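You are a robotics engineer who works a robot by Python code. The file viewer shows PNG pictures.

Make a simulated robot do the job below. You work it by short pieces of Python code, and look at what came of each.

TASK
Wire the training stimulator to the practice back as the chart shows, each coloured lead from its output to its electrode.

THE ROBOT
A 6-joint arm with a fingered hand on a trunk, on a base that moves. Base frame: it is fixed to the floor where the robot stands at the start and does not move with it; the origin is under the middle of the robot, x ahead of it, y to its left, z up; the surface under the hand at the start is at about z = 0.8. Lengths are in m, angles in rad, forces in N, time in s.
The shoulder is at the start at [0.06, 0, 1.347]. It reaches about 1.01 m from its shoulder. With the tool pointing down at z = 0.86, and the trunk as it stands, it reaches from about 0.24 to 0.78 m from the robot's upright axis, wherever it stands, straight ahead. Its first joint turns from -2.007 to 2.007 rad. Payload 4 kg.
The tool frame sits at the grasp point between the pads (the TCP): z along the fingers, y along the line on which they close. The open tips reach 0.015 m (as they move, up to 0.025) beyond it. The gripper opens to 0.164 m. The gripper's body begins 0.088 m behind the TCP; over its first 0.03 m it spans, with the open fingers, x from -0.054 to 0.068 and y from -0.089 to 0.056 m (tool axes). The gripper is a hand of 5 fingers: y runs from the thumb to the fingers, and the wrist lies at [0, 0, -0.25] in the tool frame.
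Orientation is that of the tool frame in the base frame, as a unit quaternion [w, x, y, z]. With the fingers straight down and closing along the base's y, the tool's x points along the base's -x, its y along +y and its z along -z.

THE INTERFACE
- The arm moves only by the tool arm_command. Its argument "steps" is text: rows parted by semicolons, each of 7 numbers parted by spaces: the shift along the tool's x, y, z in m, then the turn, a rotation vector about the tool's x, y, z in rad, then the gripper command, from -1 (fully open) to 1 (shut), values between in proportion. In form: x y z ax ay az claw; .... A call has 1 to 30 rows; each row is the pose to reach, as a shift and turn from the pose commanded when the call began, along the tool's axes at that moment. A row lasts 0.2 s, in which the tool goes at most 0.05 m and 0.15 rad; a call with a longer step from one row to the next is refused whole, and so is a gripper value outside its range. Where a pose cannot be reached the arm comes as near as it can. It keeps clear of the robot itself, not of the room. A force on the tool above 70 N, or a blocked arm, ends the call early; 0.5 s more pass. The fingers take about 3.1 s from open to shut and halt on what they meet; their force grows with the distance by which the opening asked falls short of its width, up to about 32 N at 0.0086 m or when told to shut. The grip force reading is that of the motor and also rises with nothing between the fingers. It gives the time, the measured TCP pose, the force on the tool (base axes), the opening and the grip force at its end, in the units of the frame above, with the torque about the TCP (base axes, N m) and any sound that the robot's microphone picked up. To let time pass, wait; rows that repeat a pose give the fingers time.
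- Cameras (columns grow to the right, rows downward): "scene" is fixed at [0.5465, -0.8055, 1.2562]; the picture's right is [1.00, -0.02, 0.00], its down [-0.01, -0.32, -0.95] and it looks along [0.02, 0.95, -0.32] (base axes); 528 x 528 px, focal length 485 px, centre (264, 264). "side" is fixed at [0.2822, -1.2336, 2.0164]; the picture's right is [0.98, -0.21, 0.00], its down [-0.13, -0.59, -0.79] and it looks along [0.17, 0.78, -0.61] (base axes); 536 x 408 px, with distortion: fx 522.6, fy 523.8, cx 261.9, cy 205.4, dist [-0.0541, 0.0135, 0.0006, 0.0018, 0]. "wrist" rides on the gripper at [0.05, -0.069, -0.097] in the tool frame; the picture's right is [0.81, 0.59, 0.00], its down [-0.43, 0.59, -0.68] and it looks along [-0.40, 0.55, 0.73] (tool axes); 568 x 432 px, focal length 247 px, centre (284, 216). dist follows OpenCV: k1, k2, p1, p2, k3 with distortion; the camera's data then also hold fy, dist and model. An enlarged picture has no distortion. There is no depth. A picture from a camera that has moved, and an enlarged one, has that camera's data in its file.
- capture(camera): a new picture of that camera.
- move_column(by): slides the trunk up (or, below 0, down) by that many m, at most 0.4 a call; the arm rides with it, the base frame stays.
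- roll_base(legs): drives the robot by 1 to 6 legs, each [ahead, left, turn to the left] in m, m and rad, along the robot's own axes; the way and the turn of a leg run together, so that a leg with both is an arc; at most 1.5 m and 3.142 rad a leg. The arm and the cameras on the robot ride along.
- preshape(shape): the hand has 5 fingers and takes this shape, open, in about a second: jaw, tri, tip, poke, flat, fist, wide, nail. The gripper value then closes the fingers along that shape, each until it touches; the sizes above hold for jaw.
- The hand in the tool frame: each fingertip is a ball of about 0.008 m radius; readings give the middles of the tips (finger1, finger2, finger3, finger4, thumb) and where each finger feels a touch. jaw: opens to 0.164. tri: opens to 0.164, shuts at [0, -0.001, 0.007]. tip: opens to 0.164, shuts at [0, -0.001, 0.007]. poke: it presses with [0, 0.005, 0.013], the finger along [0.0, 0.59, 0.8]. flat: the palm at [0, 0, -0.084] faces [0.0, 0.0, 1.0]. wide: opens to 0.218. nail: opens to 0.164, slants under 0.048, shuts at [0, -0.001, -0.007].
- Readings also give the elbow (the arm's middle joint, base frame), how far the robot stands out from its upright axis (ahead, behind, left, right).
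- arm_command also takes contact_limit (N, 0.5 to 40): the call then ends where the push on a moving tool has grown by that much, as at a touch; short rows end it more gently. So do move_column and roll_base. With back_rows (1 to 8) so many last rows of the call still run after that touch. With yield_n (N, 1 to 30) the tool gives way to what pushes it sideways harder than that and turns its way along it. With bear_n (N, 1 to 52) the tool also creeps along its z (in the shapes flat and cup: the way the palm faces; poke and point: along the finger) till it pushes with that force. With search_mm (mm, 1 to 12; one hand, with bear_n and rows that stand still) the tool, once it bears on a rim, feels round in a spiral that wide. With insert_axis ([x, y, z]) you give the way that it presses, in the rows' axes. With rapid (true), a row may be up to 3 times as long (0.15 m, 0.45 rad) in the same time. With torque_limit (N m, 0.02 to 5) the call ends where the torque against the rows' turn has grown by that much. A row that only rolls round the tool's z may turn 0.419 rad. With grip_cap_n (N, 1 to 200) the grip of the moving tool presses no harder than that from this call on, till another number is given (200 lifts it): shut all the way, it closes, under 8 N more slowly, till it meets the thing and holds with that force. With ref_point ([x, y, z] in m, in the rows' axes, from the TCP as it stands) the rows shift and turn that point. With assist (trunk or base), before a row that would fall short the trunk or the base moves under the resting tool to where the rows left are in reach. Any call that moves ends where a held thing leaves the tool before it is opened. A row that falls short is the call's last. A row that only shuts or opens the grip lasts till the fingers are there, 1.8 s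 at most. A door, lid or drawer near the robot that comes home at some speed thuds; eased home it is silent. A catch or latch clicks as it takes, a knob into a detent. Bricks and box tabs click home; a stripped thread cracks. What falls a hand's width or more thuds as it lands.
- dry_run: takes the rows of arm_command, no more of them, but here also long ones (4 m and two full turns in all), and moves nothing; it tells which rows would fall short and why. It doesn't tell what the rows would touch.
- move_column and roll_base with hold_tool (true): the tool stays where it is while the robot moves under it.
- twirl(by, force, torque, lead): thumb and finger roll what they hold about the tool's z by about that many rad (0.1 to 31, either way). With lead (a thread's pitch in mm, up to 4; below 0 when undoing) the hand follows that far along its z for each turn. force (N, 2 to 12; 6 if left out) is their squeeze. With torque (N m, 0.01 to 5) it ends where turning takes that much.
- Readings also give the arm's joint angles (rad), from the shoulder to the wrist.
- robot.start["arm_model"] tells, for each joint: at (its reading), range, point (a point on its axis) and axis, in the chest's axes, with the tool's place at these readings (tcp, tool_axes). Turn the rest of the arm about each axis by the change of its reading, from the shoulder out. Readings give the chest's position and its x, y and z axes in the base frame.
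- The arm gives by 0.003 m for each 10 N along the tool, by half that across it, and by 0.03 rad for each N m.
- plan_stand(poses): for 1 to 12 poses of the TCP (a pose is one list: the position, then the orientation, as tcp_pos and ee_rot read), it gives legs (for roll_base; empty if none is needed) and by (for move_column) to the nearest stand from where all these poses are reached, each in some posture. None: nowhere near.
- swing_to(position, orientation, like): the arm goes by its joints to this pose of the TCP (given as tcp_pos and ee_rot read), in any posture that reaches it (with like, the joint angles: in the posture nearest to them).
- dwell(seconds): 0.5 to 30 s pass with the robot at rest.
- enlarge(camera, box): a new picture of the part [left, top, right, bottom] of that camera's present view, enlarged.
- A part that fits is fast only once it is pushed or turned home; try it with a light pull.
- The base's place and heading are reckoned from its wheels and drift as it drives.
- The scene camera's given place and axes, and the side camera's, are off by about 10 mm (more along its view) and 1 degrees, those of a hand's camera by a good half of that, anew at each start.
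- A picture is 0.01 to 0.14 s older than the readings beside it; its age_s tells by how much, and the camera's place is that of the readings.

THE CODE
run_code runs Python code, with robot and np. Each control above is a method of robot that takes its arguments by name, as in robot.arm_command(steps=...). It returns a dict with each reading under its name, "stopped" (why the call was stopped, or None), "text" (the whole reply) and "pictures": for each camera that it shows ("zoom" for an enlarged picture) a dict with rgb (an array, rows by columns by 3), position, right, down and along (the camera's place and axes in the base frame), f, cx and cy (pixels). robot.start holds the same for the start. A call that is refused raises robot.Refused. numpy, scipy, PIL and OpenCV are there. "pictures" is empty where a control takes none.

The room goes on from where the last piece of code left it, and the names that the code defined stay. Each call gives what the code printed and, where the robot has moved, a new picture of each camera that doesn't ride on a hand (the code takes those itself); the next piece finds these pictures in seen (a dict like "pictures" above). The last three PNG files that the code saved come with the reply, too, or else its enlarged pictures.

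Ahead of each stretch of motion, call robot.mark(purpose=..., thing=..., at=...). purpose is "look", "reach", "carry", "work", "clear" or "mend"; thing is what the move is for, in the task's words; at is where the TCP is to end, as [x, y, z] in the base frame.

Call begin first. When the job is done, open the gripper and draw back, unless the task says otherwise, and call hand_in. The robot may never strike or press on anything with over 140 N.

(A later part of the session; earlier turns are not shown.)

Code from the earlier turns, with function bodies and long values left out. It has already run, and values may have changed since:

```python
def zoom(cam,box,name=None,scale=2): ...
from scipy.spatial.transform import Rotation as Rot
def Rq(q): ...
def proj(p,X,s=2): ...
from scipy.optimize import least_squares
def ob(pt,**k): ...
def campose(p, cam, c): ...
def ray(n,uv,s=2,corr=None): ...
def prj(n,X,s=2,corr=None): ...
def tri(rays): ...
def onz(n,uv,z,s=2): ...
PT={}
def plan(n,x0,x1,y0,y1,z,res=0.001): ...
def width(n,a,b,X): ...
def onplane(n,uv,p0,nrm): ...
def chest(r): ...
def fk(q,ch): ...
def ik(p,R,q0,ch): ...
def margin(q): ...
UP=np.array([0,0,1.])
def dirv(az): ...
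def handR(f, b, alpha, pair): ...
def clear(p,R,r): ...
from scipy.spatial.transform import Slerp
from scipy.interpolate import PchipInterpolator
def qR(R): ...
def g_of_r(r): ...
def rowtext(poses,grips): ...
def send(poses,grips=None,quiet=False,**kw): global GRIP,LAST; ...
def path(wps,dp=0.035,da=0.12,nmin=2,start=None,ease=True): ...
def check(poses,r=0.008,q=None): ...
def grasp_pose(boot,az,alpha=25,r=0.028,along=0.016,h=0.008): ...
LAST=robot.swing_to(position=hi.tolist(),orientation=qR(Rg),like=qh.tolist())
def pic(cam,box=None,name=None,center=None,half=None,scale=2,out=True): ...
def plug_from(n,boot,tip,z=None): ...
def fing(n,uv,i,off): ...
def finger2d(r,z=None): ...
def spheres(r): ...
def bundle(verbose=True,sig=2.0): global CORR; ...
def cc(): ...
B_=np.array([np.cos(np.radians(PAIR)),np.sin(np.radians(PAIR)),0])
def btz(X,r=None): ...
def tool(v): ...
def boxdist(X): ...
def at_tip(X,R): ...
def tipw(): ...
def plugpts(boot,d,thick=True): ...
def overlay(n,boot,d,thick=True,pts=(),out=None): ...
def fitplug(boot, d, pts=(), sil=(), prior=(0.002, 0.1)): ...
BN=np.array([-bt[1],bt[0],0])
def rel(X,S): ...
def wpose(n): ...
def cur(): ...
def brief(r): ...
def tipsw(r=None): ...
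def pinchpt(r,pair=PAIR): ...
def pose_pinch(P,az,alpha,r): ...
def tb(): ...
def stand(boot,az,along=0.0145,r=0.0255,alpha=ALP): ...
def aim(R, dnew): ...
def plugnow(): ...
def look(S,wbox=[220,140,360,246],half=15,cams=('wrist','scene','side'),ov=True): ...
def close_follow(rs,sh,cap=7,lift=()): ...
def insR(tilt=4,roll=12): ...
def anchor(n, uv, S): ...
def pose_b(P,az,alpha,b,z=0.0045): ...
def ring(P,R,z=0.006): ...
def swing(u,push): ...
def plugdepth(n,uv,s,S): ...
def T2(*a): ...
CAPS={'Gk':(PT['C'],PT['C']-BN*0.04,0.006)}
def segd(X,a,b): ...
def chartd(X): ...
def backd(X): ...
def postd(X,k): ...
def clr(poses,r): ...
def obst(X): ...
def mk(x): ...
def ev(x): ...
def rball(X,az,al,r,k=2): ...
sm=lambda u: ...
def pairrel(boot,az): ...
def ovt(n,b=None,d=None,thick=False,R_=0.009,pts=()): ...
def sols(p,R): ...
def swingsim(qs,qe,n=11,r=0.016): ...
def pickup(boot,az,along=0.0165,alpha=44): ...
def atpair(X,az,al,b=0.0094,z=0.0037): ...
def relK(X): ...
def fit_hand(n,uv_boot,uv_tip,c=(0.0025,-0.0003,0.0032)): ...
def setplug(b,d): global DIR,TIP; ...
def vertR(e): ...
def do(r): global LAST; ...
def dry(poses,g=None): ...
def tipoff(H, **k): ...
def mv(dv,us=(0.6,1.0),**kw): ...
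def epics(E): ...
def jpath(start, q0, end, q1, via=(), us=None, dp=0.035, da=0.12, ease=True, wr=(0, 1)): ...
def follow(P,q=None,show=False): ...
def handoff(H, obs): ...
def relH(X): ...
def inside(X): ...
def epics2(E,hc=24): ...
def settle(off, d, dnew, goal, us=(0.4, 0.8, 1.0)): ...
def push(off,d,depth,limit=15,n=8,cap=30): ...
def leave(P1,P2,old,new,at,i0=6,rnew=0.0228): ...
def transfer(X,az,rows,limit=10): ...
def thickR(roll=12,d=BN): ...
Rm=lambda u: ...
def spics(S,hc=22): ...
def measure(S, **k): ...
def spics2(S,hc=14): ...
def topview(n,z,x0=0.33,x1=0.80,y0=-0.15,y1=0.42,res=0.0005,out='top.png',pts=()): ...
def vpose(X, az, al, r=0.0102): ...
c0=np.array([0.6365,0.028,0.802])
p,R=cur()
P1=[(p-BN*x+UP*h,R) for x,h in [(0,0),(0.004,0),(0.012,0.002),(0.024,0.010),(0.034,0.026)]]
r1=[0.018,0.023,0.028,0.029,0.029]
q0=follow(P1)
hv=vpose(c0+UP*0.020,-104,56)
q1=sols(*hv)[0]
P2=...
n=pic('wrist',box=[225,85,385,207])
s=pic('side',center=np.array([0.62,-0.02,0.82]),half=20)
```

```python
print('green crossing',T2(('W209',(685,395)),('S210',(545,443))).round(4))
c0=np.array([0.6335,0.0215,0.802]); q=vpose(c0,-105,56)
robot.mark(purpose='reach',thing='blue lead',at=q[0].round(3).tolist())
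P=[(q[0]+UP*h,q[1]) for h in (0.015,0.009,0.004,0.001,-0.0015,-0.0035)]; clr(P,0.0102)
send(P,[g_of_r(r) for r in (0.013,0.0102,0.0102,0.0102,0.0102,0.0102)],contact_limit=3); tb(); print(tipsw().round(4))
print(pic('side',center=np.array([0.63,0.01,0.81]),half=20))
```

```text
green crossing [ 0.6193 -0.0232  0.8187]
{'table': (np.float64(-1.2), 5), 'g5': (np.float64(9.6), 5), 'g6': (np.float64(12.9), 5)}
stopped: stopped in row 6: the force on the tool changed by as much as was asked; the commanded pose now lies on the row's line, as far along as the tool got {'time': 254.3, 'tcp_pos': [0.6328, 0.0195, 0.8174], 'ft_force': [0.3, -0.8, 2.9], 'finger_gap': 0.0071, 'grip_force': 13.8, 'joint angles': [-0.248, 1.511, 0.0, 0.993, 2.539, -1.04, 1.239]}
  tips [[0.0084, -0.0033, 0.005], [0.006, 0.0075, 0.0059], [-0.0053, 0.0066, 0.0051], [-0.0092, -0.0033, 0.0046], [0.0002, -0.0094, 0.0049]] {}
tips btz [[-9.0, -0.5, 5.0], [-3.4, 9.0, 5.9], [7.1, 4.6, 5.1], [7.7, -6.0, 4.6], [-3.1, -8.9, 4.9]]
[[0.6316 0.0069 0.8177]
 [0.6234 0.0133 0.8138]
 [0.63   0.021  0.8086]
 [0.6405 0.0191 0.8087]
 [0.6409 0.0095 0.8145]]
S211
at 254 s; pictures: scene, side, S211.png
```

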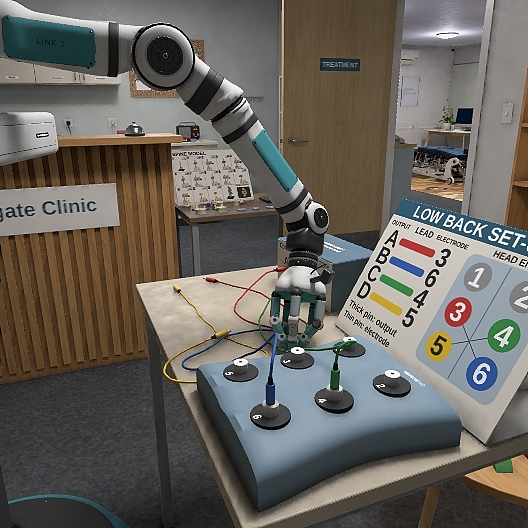

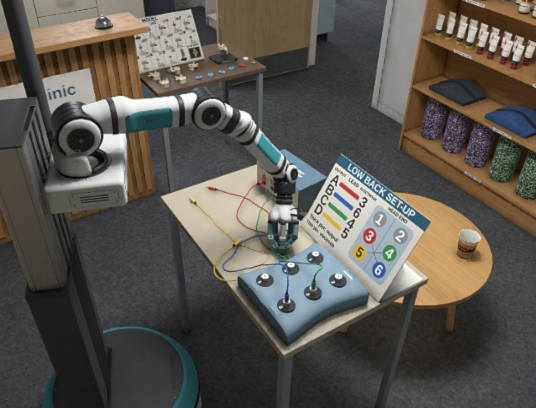

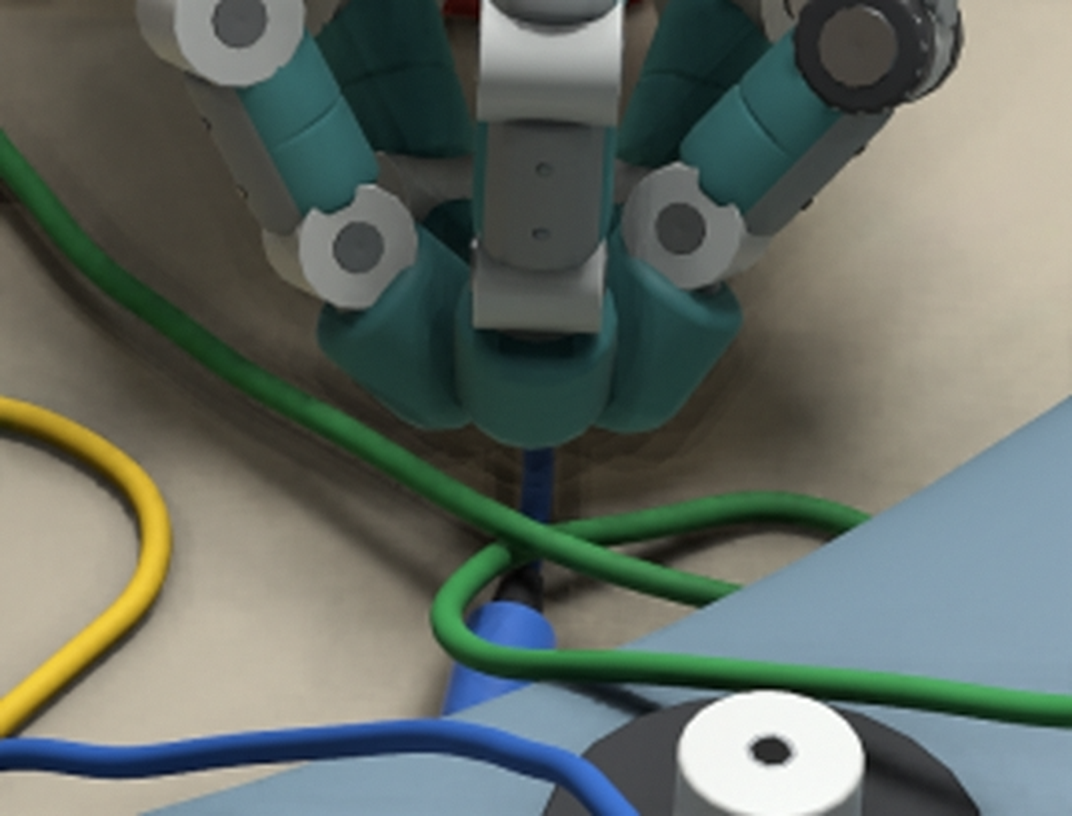

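```python
p,R=cur()
robot.mark(purpose='work',thing='blue lead (draw its plug out from under the green cord)',at=(p+[0.005,0.08,0]).round(3).tolist())
P=[(p+np.array(v),R) for v in [(0.0015,0.004,0),(0.004,0.012,0),(0.006,0.021,0),(0.0075,0.030,0)]]
send(P,bear_n=4,insert_axis=(R.T@-UP).round(4).tolist()); tb(); print(tipsw()[2:4].round(4))
print(pic('side',center=np.array([0.63,0.02,0.81]),half=22),pic('wrist',box=[225,85,385,207]))
```

```text
stopped: None {'time': 255.7, 'tcp_pos': [0.6405, 0.0502, 0.8195], 'ft_force': [-0.1, -1.2, 4.0], 'finger_gap': 0.0042, 'grip_force': 0.0, 'joint angles': [-0.29, 1.557, 0.0, 0.888, 2.578, -1.105, 1.229]}
  tips [[0.0116, -0.0034, 0.0076], [0.0077, 0.01, 0.0071], [-0.0056, 0.0082, 0.0071], [-0.0107, -0.0033, 0.0065], [0.0, -0.0111, 0.0077]] {}
tips btz [[-12.1, 0.4, 7.6], [-4.2, 11.9, 7.1], [7.9, 6.1, 7.1], [9.2, -6.4, 6.5], [-3.4, -10.6, 7.7]]
[[0.6373 0.0514 0.8094]
 [0.6498 0.0496 0.8092]]
S212 W213
at 256 s; pictures: scene, side, S212.png, W213.png
```

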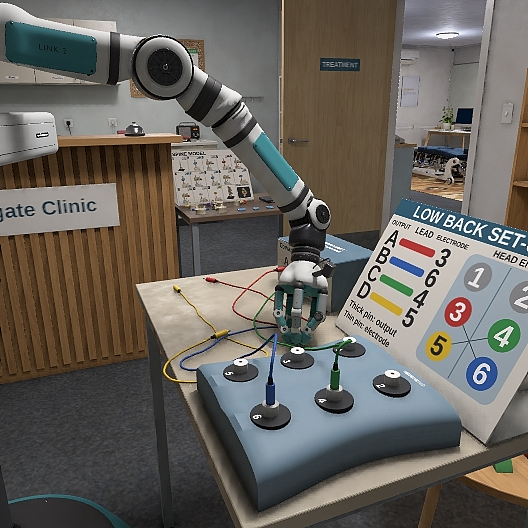

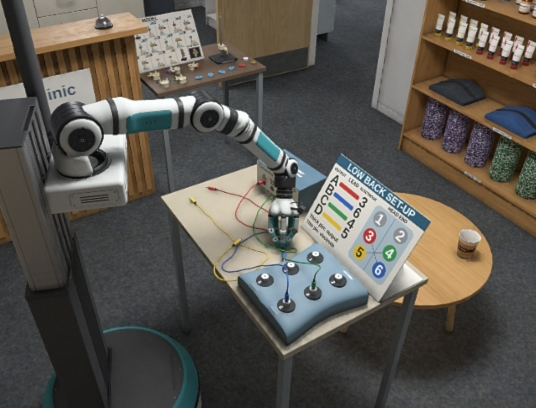

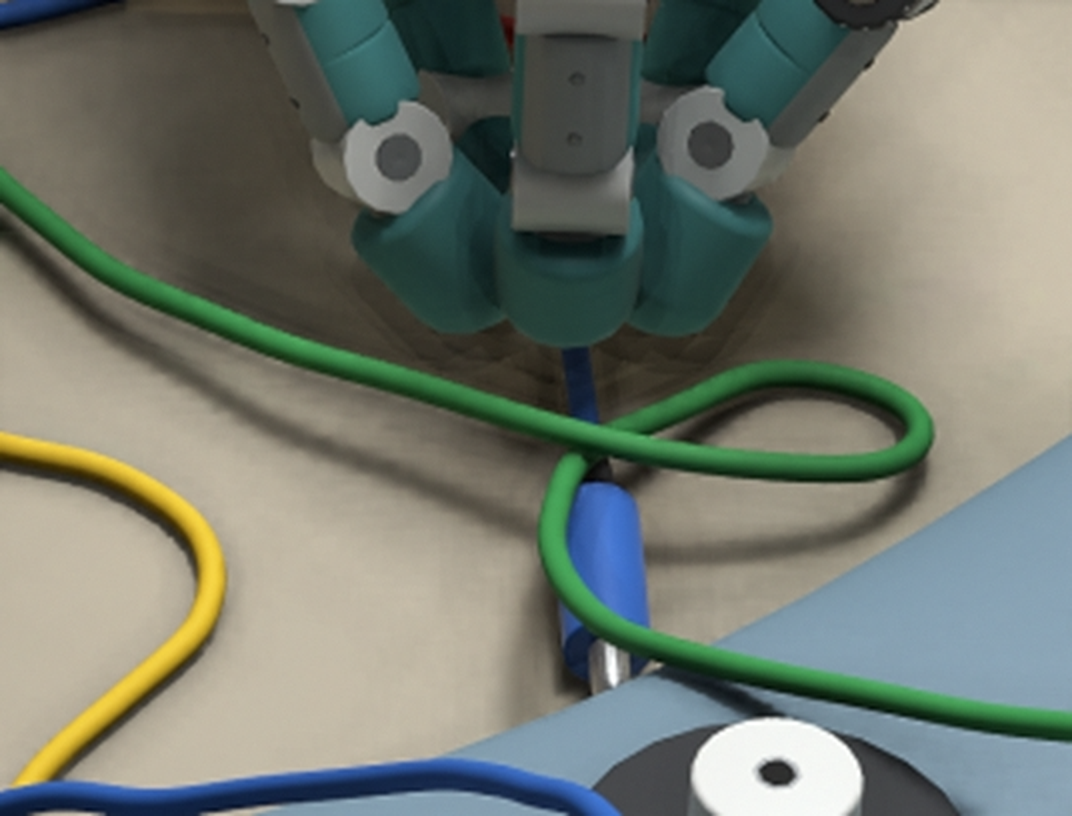

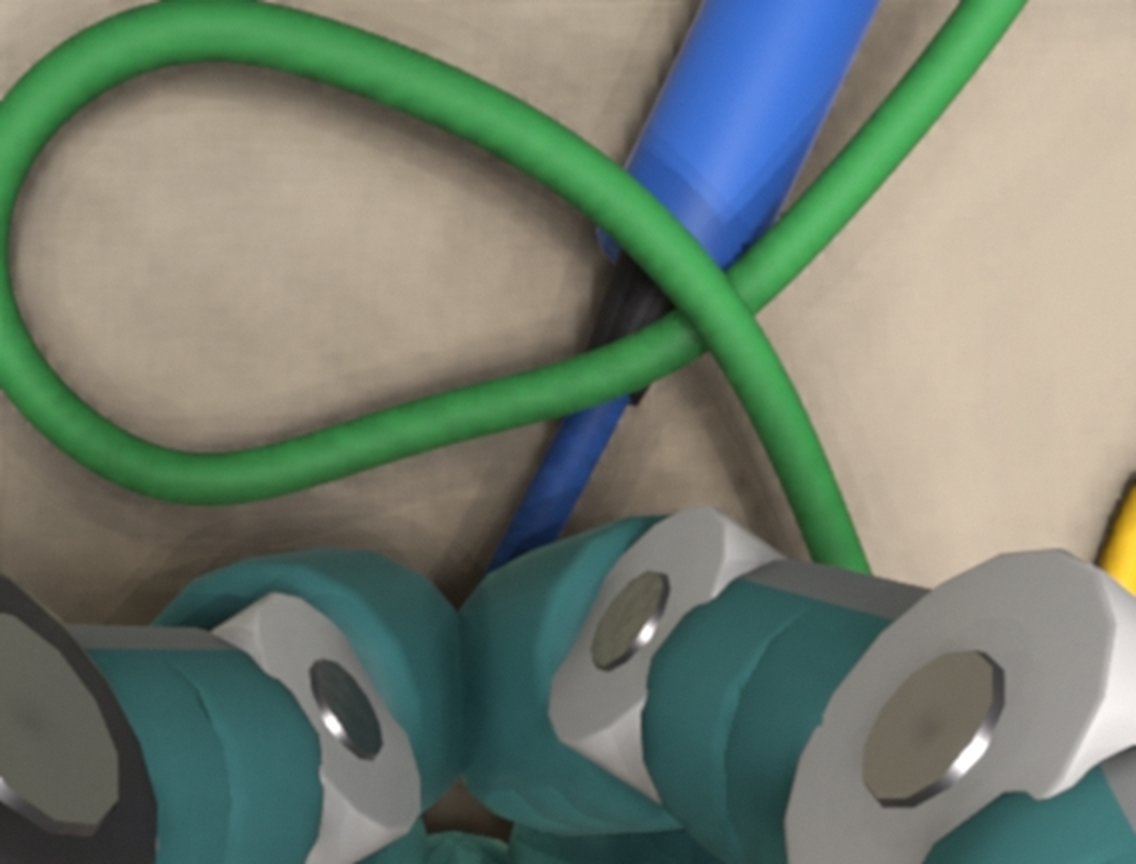

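```python
p,R=cur()
P=[(p+np.array(v),Rot.from_euler('z',a,degrees=True).as_matrix()@R) for v,a in [((0,0.005,0),0.5),((0,0.015,0),2),((-0.0005,0.026,0),4),((-0.001,0.037,0),6),((-0.002,0.048,0),8),((-0.003,0.056,0),9)]]
follow(P); clr(P,0.011)
send(P,bear_n=4,insert_axis=(R.T@-UP).round(4).tolist()); print(tipsw()[2:4].round(4))
print(pic('side',center=np.array([0.63,0.03,0.81]),half=36),pic('wrist'))
```

```text
rows 6 margin 0.28 step 0.03 [-0.39  1.56  0.    0.88  2.55 -1.09  1.2 ]
{'table': (np.float64(2.4), 0)}
stopped: None {'time': 257.4, 'tcp_pos': [0.6378, 0.1052, 0.8189], 'ft_force': [0.3, -1.1, 2.1], 'finger_gap': 0.0043, 'grip_force': 0.0, 'joint angles': [-0.391, 1.55, 0.0, 0.906, 2.548, -1.08, 1.204]}
  tips [[0.0116, -0.0034, 0.0076], [0.0077, 0.01, 0.0071], [-0.0056, 0.0082, 0.0071], [-0.0107, -0.0033, 0.0065], [0.0, -0.0111, 0.0077]] {}
[[0.6327 0.1076 0.8083]
 [0.6453 0.1077 0.8081]]
S214 W215
at 257 s; pictures: scene, side, S214.png, W215.png
```

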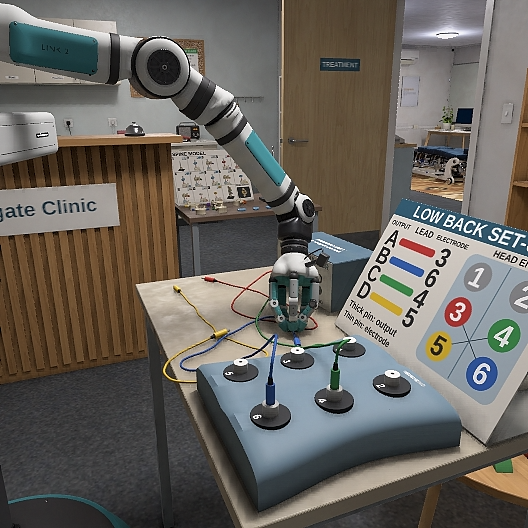

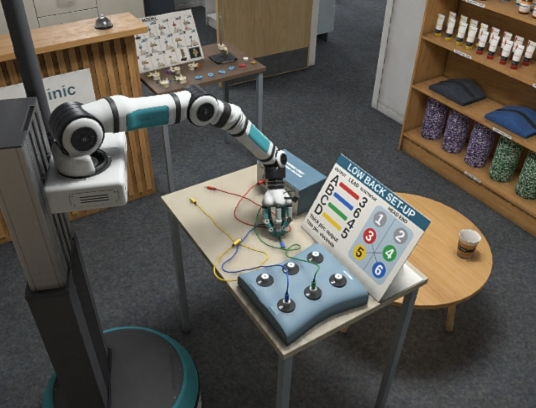

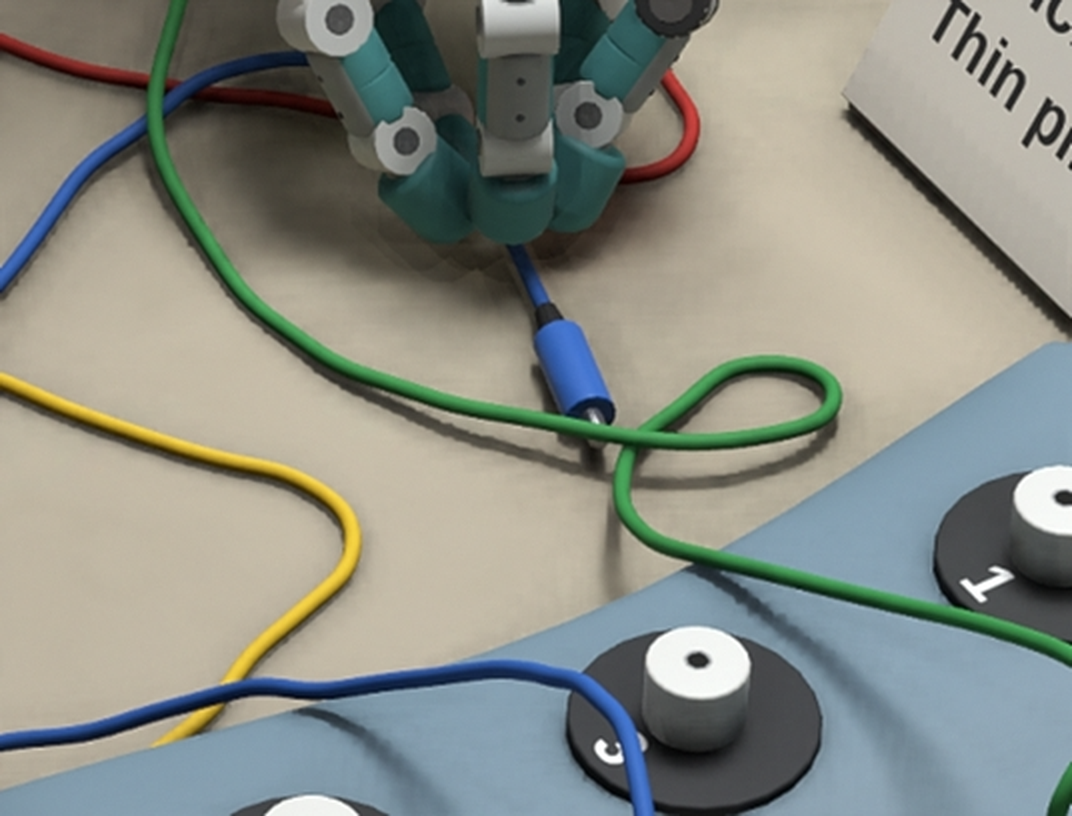

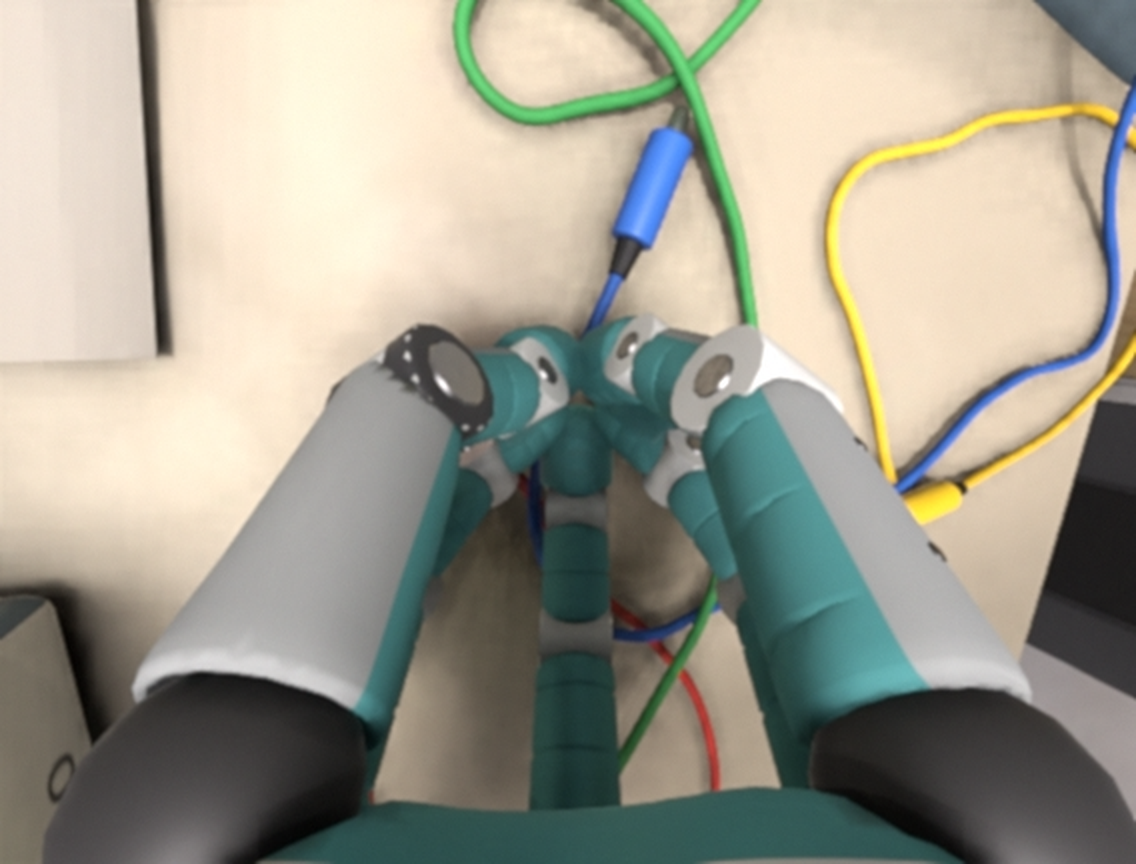

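```python
bk,azk,L=plug_from('W215',(617,277),(683,106)); print(bk,azk,L)
for i in (4,5,6): CAPS.pop('g%d'%i,None)
G2=[T2(('W215',a),('S214',b)) for a,b in [((685,75),(640,438))]]; print(G2)
p,R=cur(); p2,Rg=stand(bk,azk,along=0.0165,r=0.0228,alpha=55); e=p2+UP*0.014
robot.mark(purpose='reach',thing='blue lead, thick plug',at=p2.round(3).tolist())
sl=Slerp([0,1],Rot.from_matrix([R,Rg])); dz=e[2]-p[2]
P=[(p+(e-p)*[u,u,0]+UP*h,sl(u).as_matrix()) for u,h in [(0,0.006),(0.12,0.017),(0.42,dz+0.004),(0.75,dz+0.004),(0.94,dz+0.001),(1,dz)]]
rs=[0.0102,0.014,0.019,0.0228,0.0228,0.0228]; clr(P,rs); follow(P)
send(P,[g_of_r(r) for r in rs])
n=pic('wrist',box=[190,130,380,274]); overlay(n,bk,dirv(azk)); print(n,prj(n,bk),prj(n,bk+dirv(azk)*0.0465)); pairrel(bk,azk)
```

```text
[0.63926919 0.06349826 0.806     ] -87.05910646525999 0.04789391973038371
[array([0.64801002, 0.0134186 , 0.81294007])]
{'table': (np.float64(7.7), 0)}
rows 6 margin 0.31 step 0.10 [-0.31  1.41  0.    1.18  2.36 -0.91  1.18]
stopped: None {'time': 258.9, 'tcp_pos': [0.6405, 0.036, 0.8368], 'ft_force': [-0.2, 0.7, 0.2], 'finger_gap': 0.0289, 'grip_force': 0.2, 'joint angles': [-0.3, 1.398, 0.0, 1.194, 2.358, -0.89, 1.173]}
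  tips [[0.0208, -0.0072, 0.0057], [0.0135, 0.0179, 0.006], [-0.0136, 0.0176, 0.0075], [-0.0223, -0.0064, 0.0069], [-0.0002, -0.0234, 0.0069]] {}
W216 [355.82170594 659.88828479] [570.60508309 276.6560974 ]
ball 3 along 16.8 right 12.5 z 19.9
ball 4 along 15.8 right -13.0 z 19.8
at 259 s; pictures: scene, side, W216.png, W216_o.png
```

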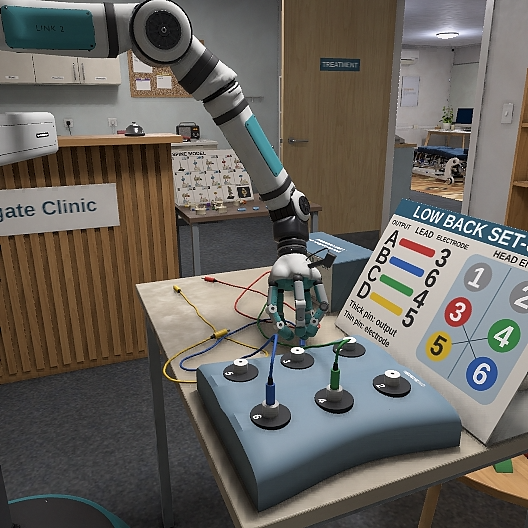

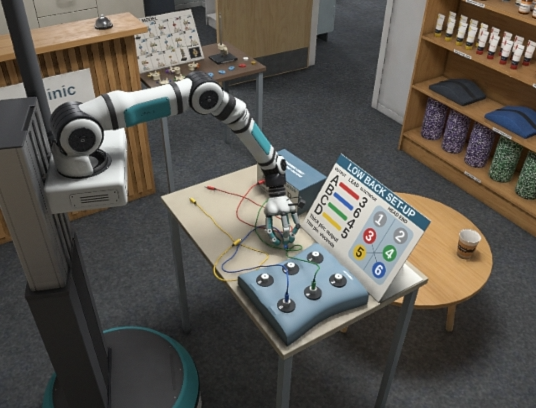

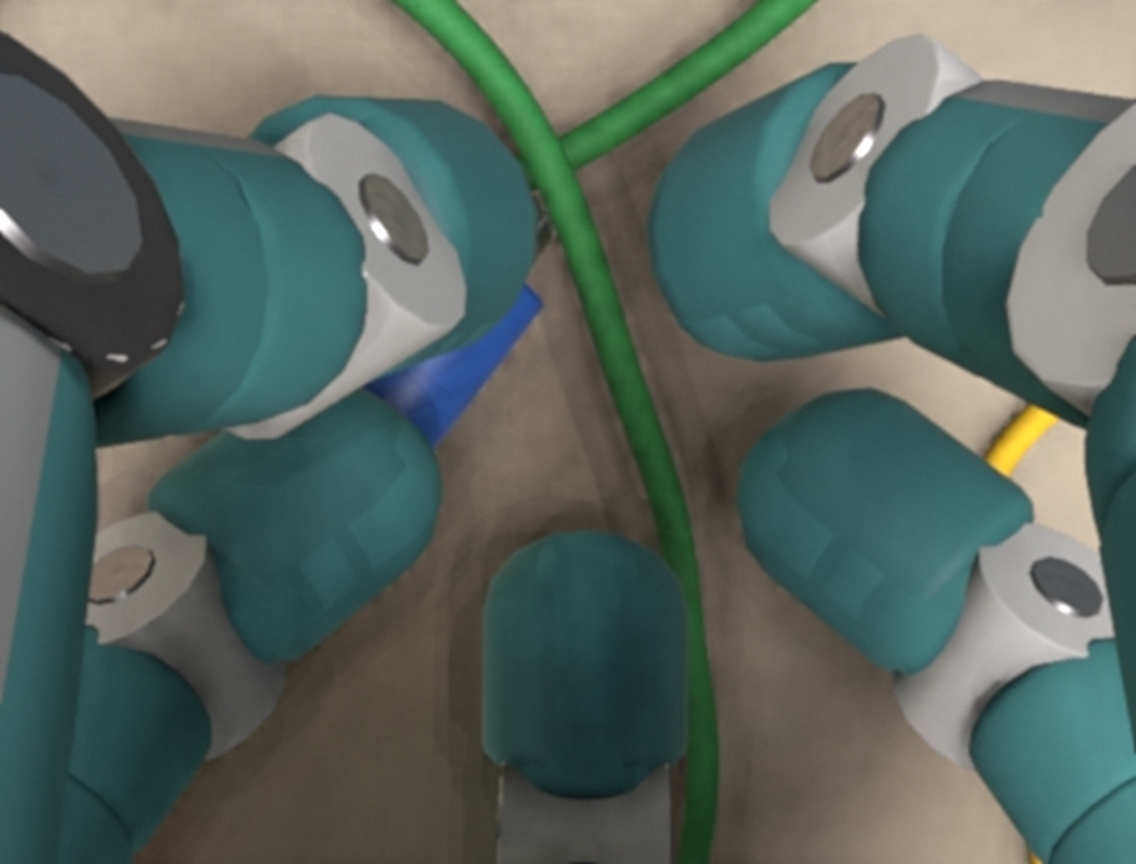

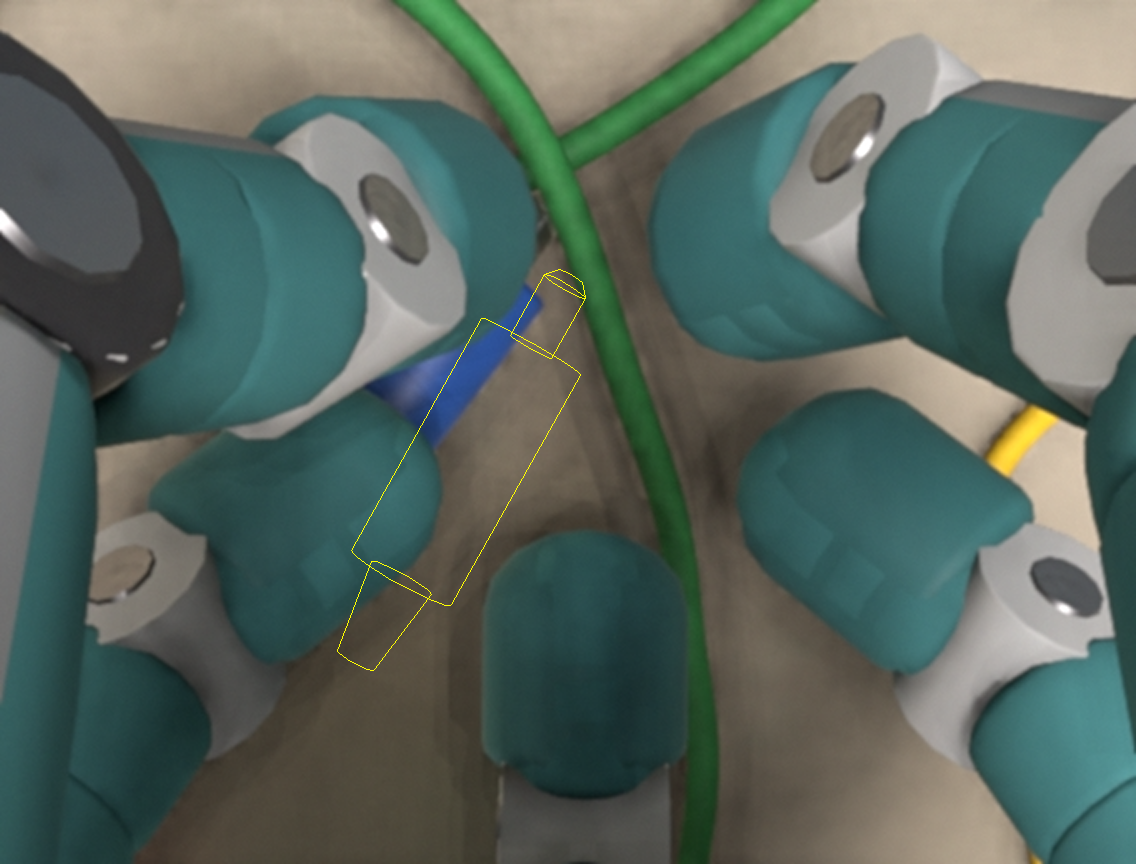

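```python
s=pic('side',center=np.array([0.645,0.035,0.81]),half=18); w=pic('wrist'); print(s,w)
a1=onz('W216',(543,303),0.8085); a2=onz('W216',(437,447),0.8085); d=a1-a2; print(a1,a2,np.degrees(np.arctan2(d[1],d[0])))
```

```text
S217 W218
[0.64351561 0.02130185 0.8085    ] [0.64496415 0.03973854 0.8085    ] -94.49241725921266
at 259 s; pictures: S217.png, W218.png
```

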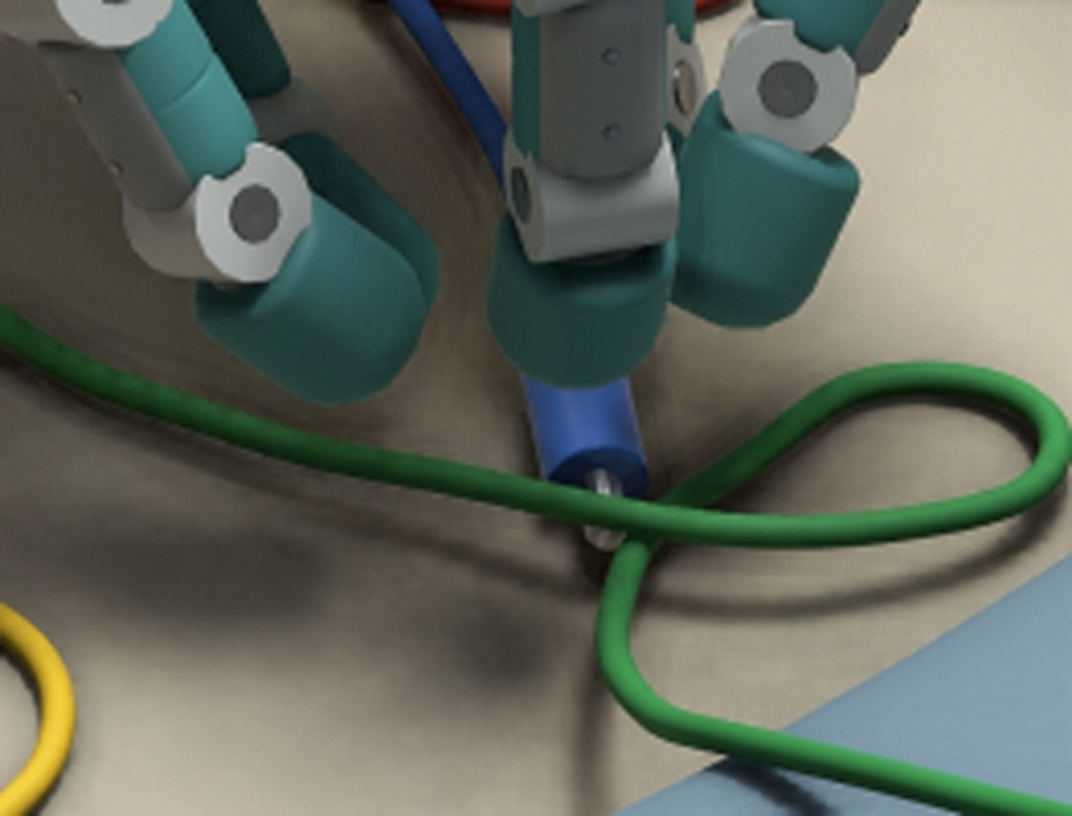

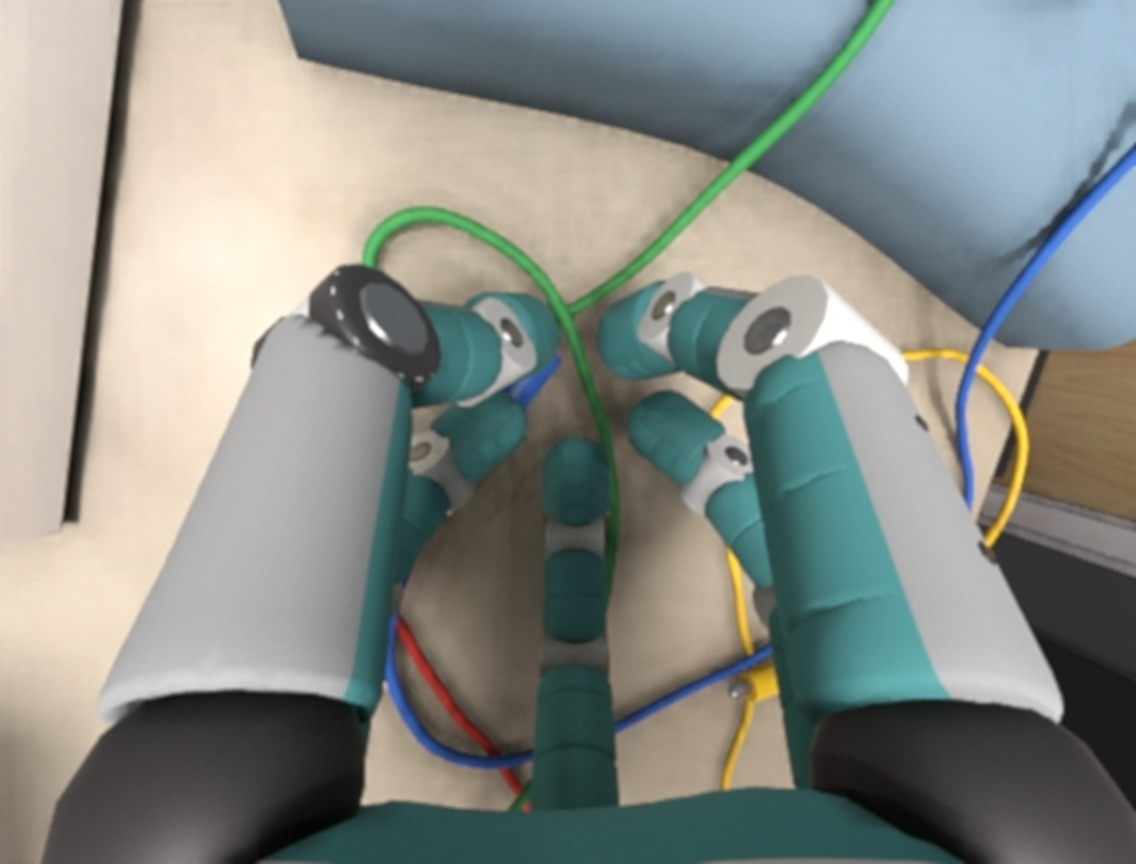

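```python
print(onz('S217',(598,481),0.806),onz('S217',(606,535),0.806))
def f(x):
    b=np.array([x[0],x[1],0.806]); d=dirv(x[2]); r=[]
    for n,uv,rad in [('W216',(543,303),.006),('W216',(437,447),.006)]:
        o,e=ray(n,uv); m=np.cross(e,d); m/=np.linalg.norm(m); r.append((abs((b-o)@m)-rad)/0.0002)
    r.append(((onz('W216',(543,303),0.8088)-b)@d-0.0378)/0.0003)
    return r
s=least_squares(f,[0.6517,0.0589,-94.5],x_scale=[.001,.001,1]); bk=np.array([*s.x[:2],0.806]); azk=s.x[2]; print(bk,azk,s.fun)
overlay('W216',bk,dirv(azk)); overlay('S217',bk,dirv(azk)); pairrel(bk,azk)
```

```text
[0.64943308 0.0257538  0.806     ] [0.6481023 0.0165726 0.806    ]
[0.65196417 0.05859789 0.806     ] -94.49241725921286 [1.17093835e-13 1.25767452e-13 0.00000000e+00]
ball 3 along 14.4 right 23.2 z 19.9
ball 4 along 10.1 right -1.9 z 19.8
at 259 s; pictures: W216_o.png, S217_o.png
```

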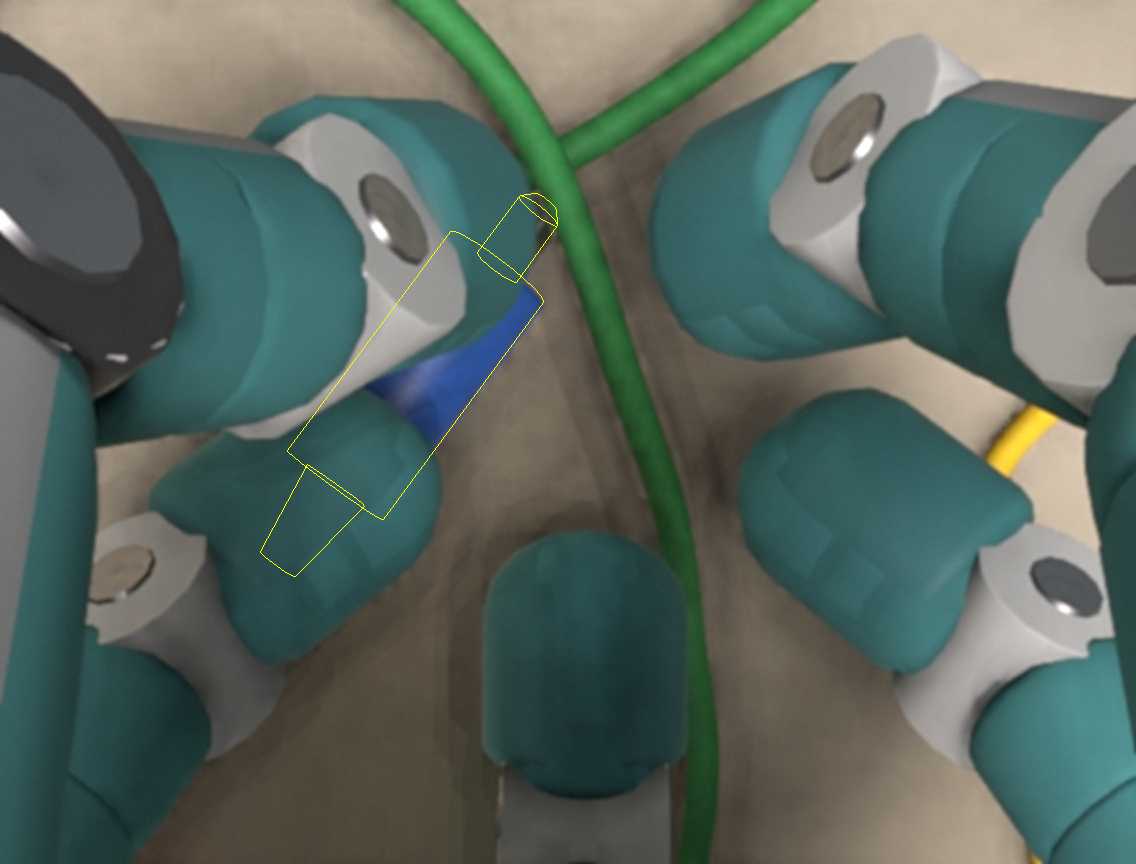

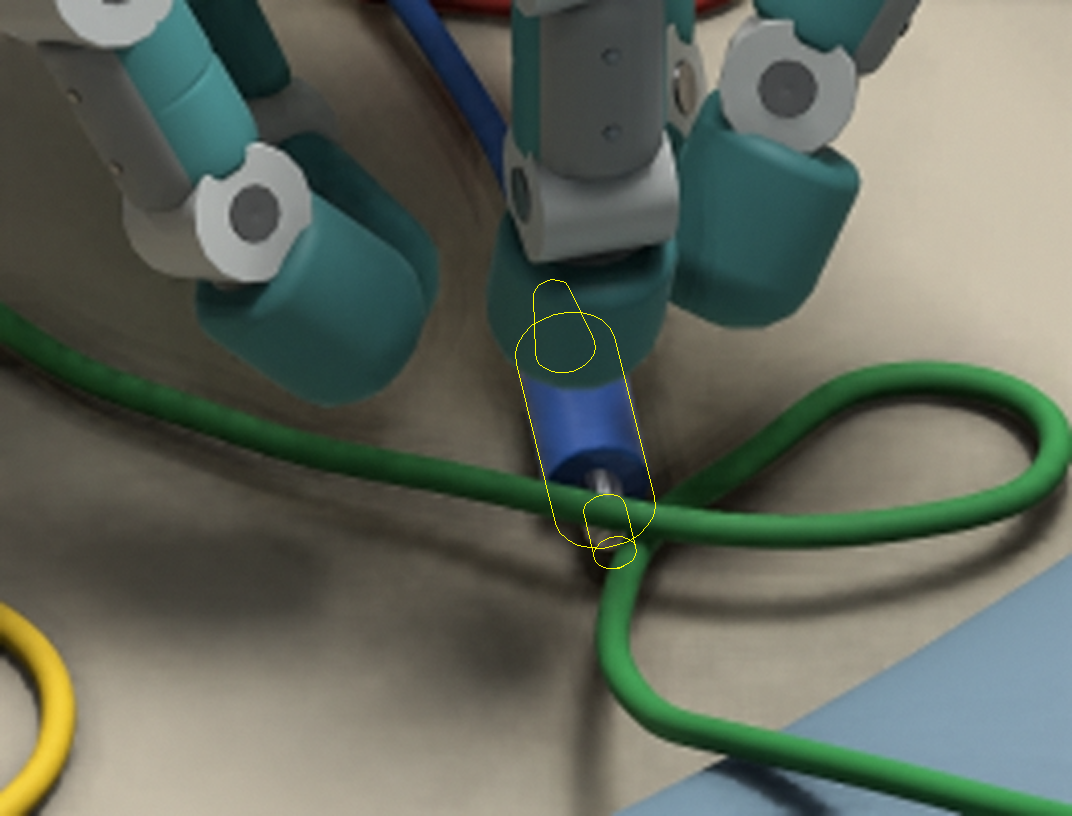

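```python
p,R=cur(); p2,Rg=stand(bk,azk,along=0.0165,r=0.0228,alpha=55); e=p2+UP*0.012
robot.mark(purpose='reach',thing='blue lead, thick plug',at=p2.round(3).tolist())
sl=Slerp([0,1],Rot.from_matrix([R,Rg]))
send([(p+(e-p)*u+UP*h,sl(u).as_matrix()) for u,h in [(0.12,0.003),(0.65,0.004),(1,0)]])
n=pic('wrist',box=[190,140,380,284]); overlay(n,bk,dirv(azk)); print(n,prj(n,bk),prj(n,bk+dirv(azk)*0.0465)); pairrel(bk,azk)
```

```text
stopped: None {'time': 259.9, 'tcp_pos': [0.6486, 0.0306, 0.839], 'ft_force': [0.3, 0.0, 0.0], 'finger_gap': 0.029, 'grip_force': 0.0, 'joint angles': [-0.283, 1.45, 0.0, 1.072, 2.442, -0.986, 1.176]}
  tips [[0.0208, -0.0072, 0.0057], [0.0139, 0.0188, 0.0057], [-0.0136, 0.0176, 0.0075], [-0.0223, -0.0064, 0.0069], [-0.0002, -0.0234, 0.0069]] {}
W219 [354.6445674  605.12825415] [569.92228671 223.86031032]
ball 3 along 17.4 right 12.2 z 20.2
ball 4 along 16.2 right -13.3 z 20.3
at 260 s; pictures: scene, side, W219.png, W219_o.png
```

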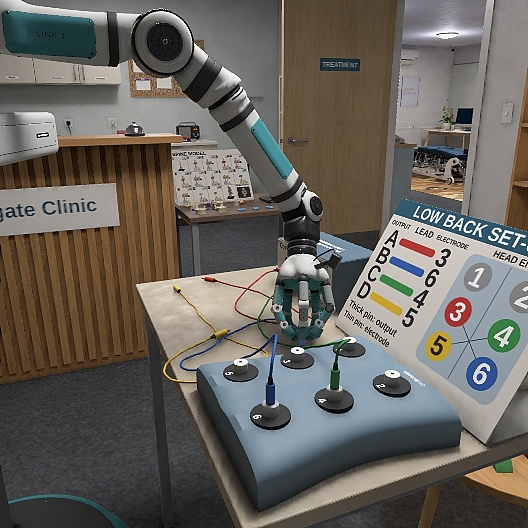

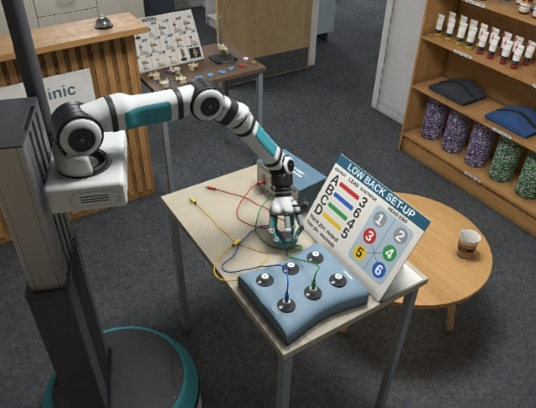

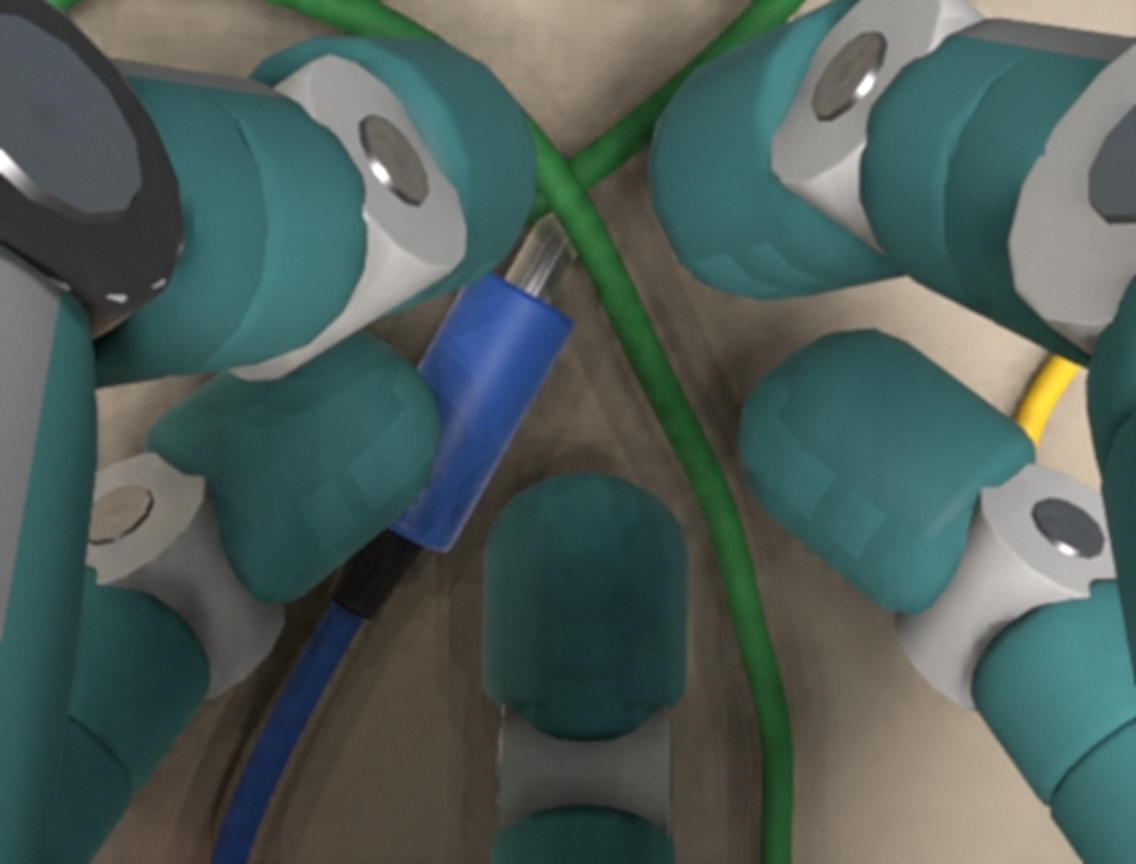

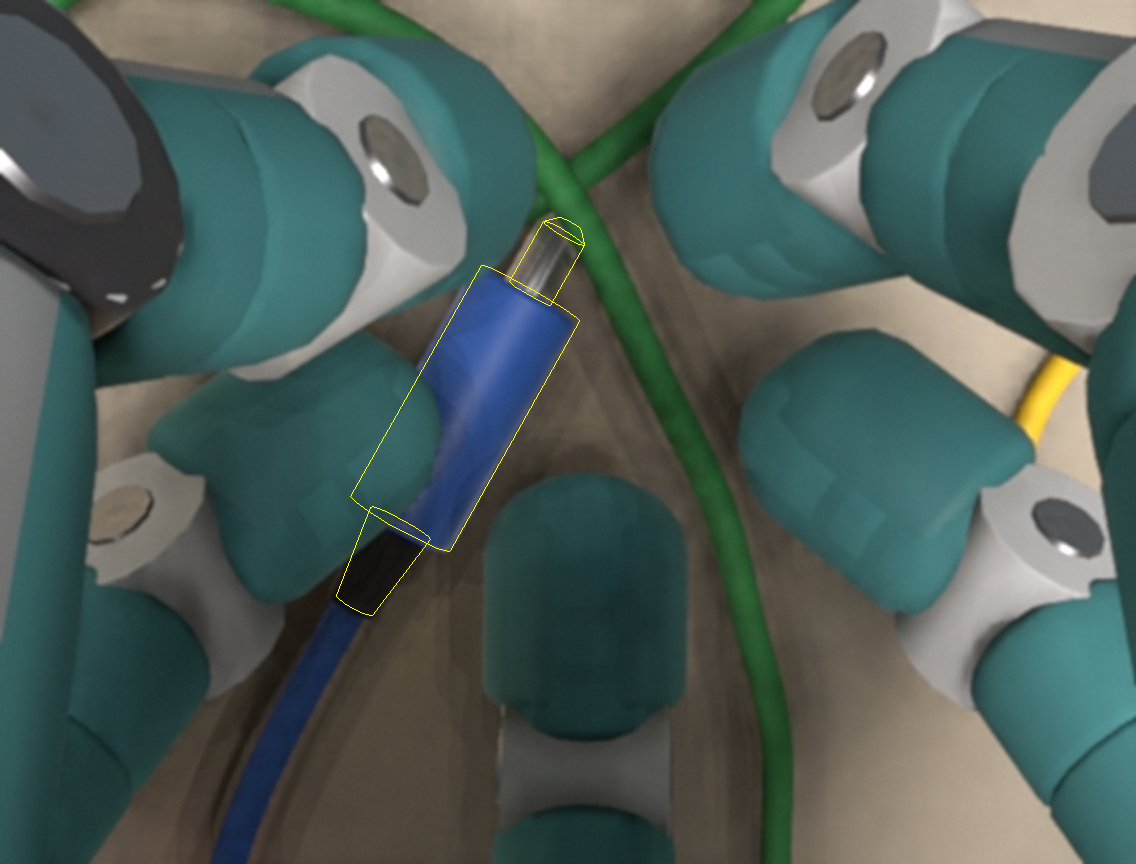

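```python
def curve3(n1,pts1,n2,pts2):
    pts2=np.array(pts2,float); s=np.r_[0,np.cumsum(np.linalg.norm(np.diff(pts2,axis=0),axis=1))]; C=PchipInterpolator(s,pts2)(np.linspace(0,s[-1],400)); out=[]
    for uv in pts1:
        o,e=ray(n1,uv); ts=np.linspace((1.0-o[2])/e[2] if o[2]>1 else 0.03,(0.795-o[2])/e[2],500); X=o+ts[:,None]*e; U=prj(n2,X)
        D=np.linalg.norm(U[:,None]-C[None],axis=2).min(1); out.append(X[D.argmin()])
    return np.array(out)
Gs=curve3('W219',[(530,130),(600,260),(680,420),(740,580),(775,750),(777,860)],'S217',[(800,533),(640,520),(500,485),(350,455),(200,415),(90,372),(0,320)]); print(Gs.round(4))
for i in range(len(Gs)-1): CAPS['gs%d'%i]=(Gs[i],Gs[i+1],0.002)
bk,azk,L=plug_from('W219',(349,606),(564,224)); print(bk,azk,L)
for al in (44,50,55):
    q=stand(bk,azk,along=0.0155,r=0.0225,alpha=al); print(al); clr([q,(q[0]+q[1]@B_*0.005,q[1])],[0.0225,0.016])
```

```text
[[0.659  0.0068 0.814 ]
 [0.6458 0.0147 0.812 ]
 [0.6291 0.026  0.811 ]
 [0.6119 0.0395 0.8079]
 [0.5952 0.0571 0.8048]
 [0.5871 0.0701 0.8038]]
[0.6524912  0.05890137 0.806     ] -94.41230906656435 0.04649529528573127
44
{'table': (np.float64(1.1), 0), 'gs0': (np.float64(11.9), 1), 'gs1': (np.float64(5.4), 1), 'gs2': (np.float64(5.5), 1), 'gs3': (np.float64(15.8), 0), 'gs4': (np.float64(25.3), 0)}
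50
{'table': (np.float64(1.9), 0), 'gs0': (np.float64(9.0), 1), 'gs1': (np.float64(3.6), 1), 'gs2': (np.float64(3.8), 1), 'gs3': (np.float64(15.8), 1), 'gs4': (np.float64(25.6), 0)}
55
{'table': (np.float64(2.5), 0), 'gs0': (np.float64(6.5), 1), 'gs1': (np.float64(2.1), 1), 'gs2': (np.float64(2.4), 1), 'gs3': (np.float64(15.4), 1), 'gs4': (np.float64(25.9), 0)}
at 260 s; pictures: none, as the robot has not moved
```

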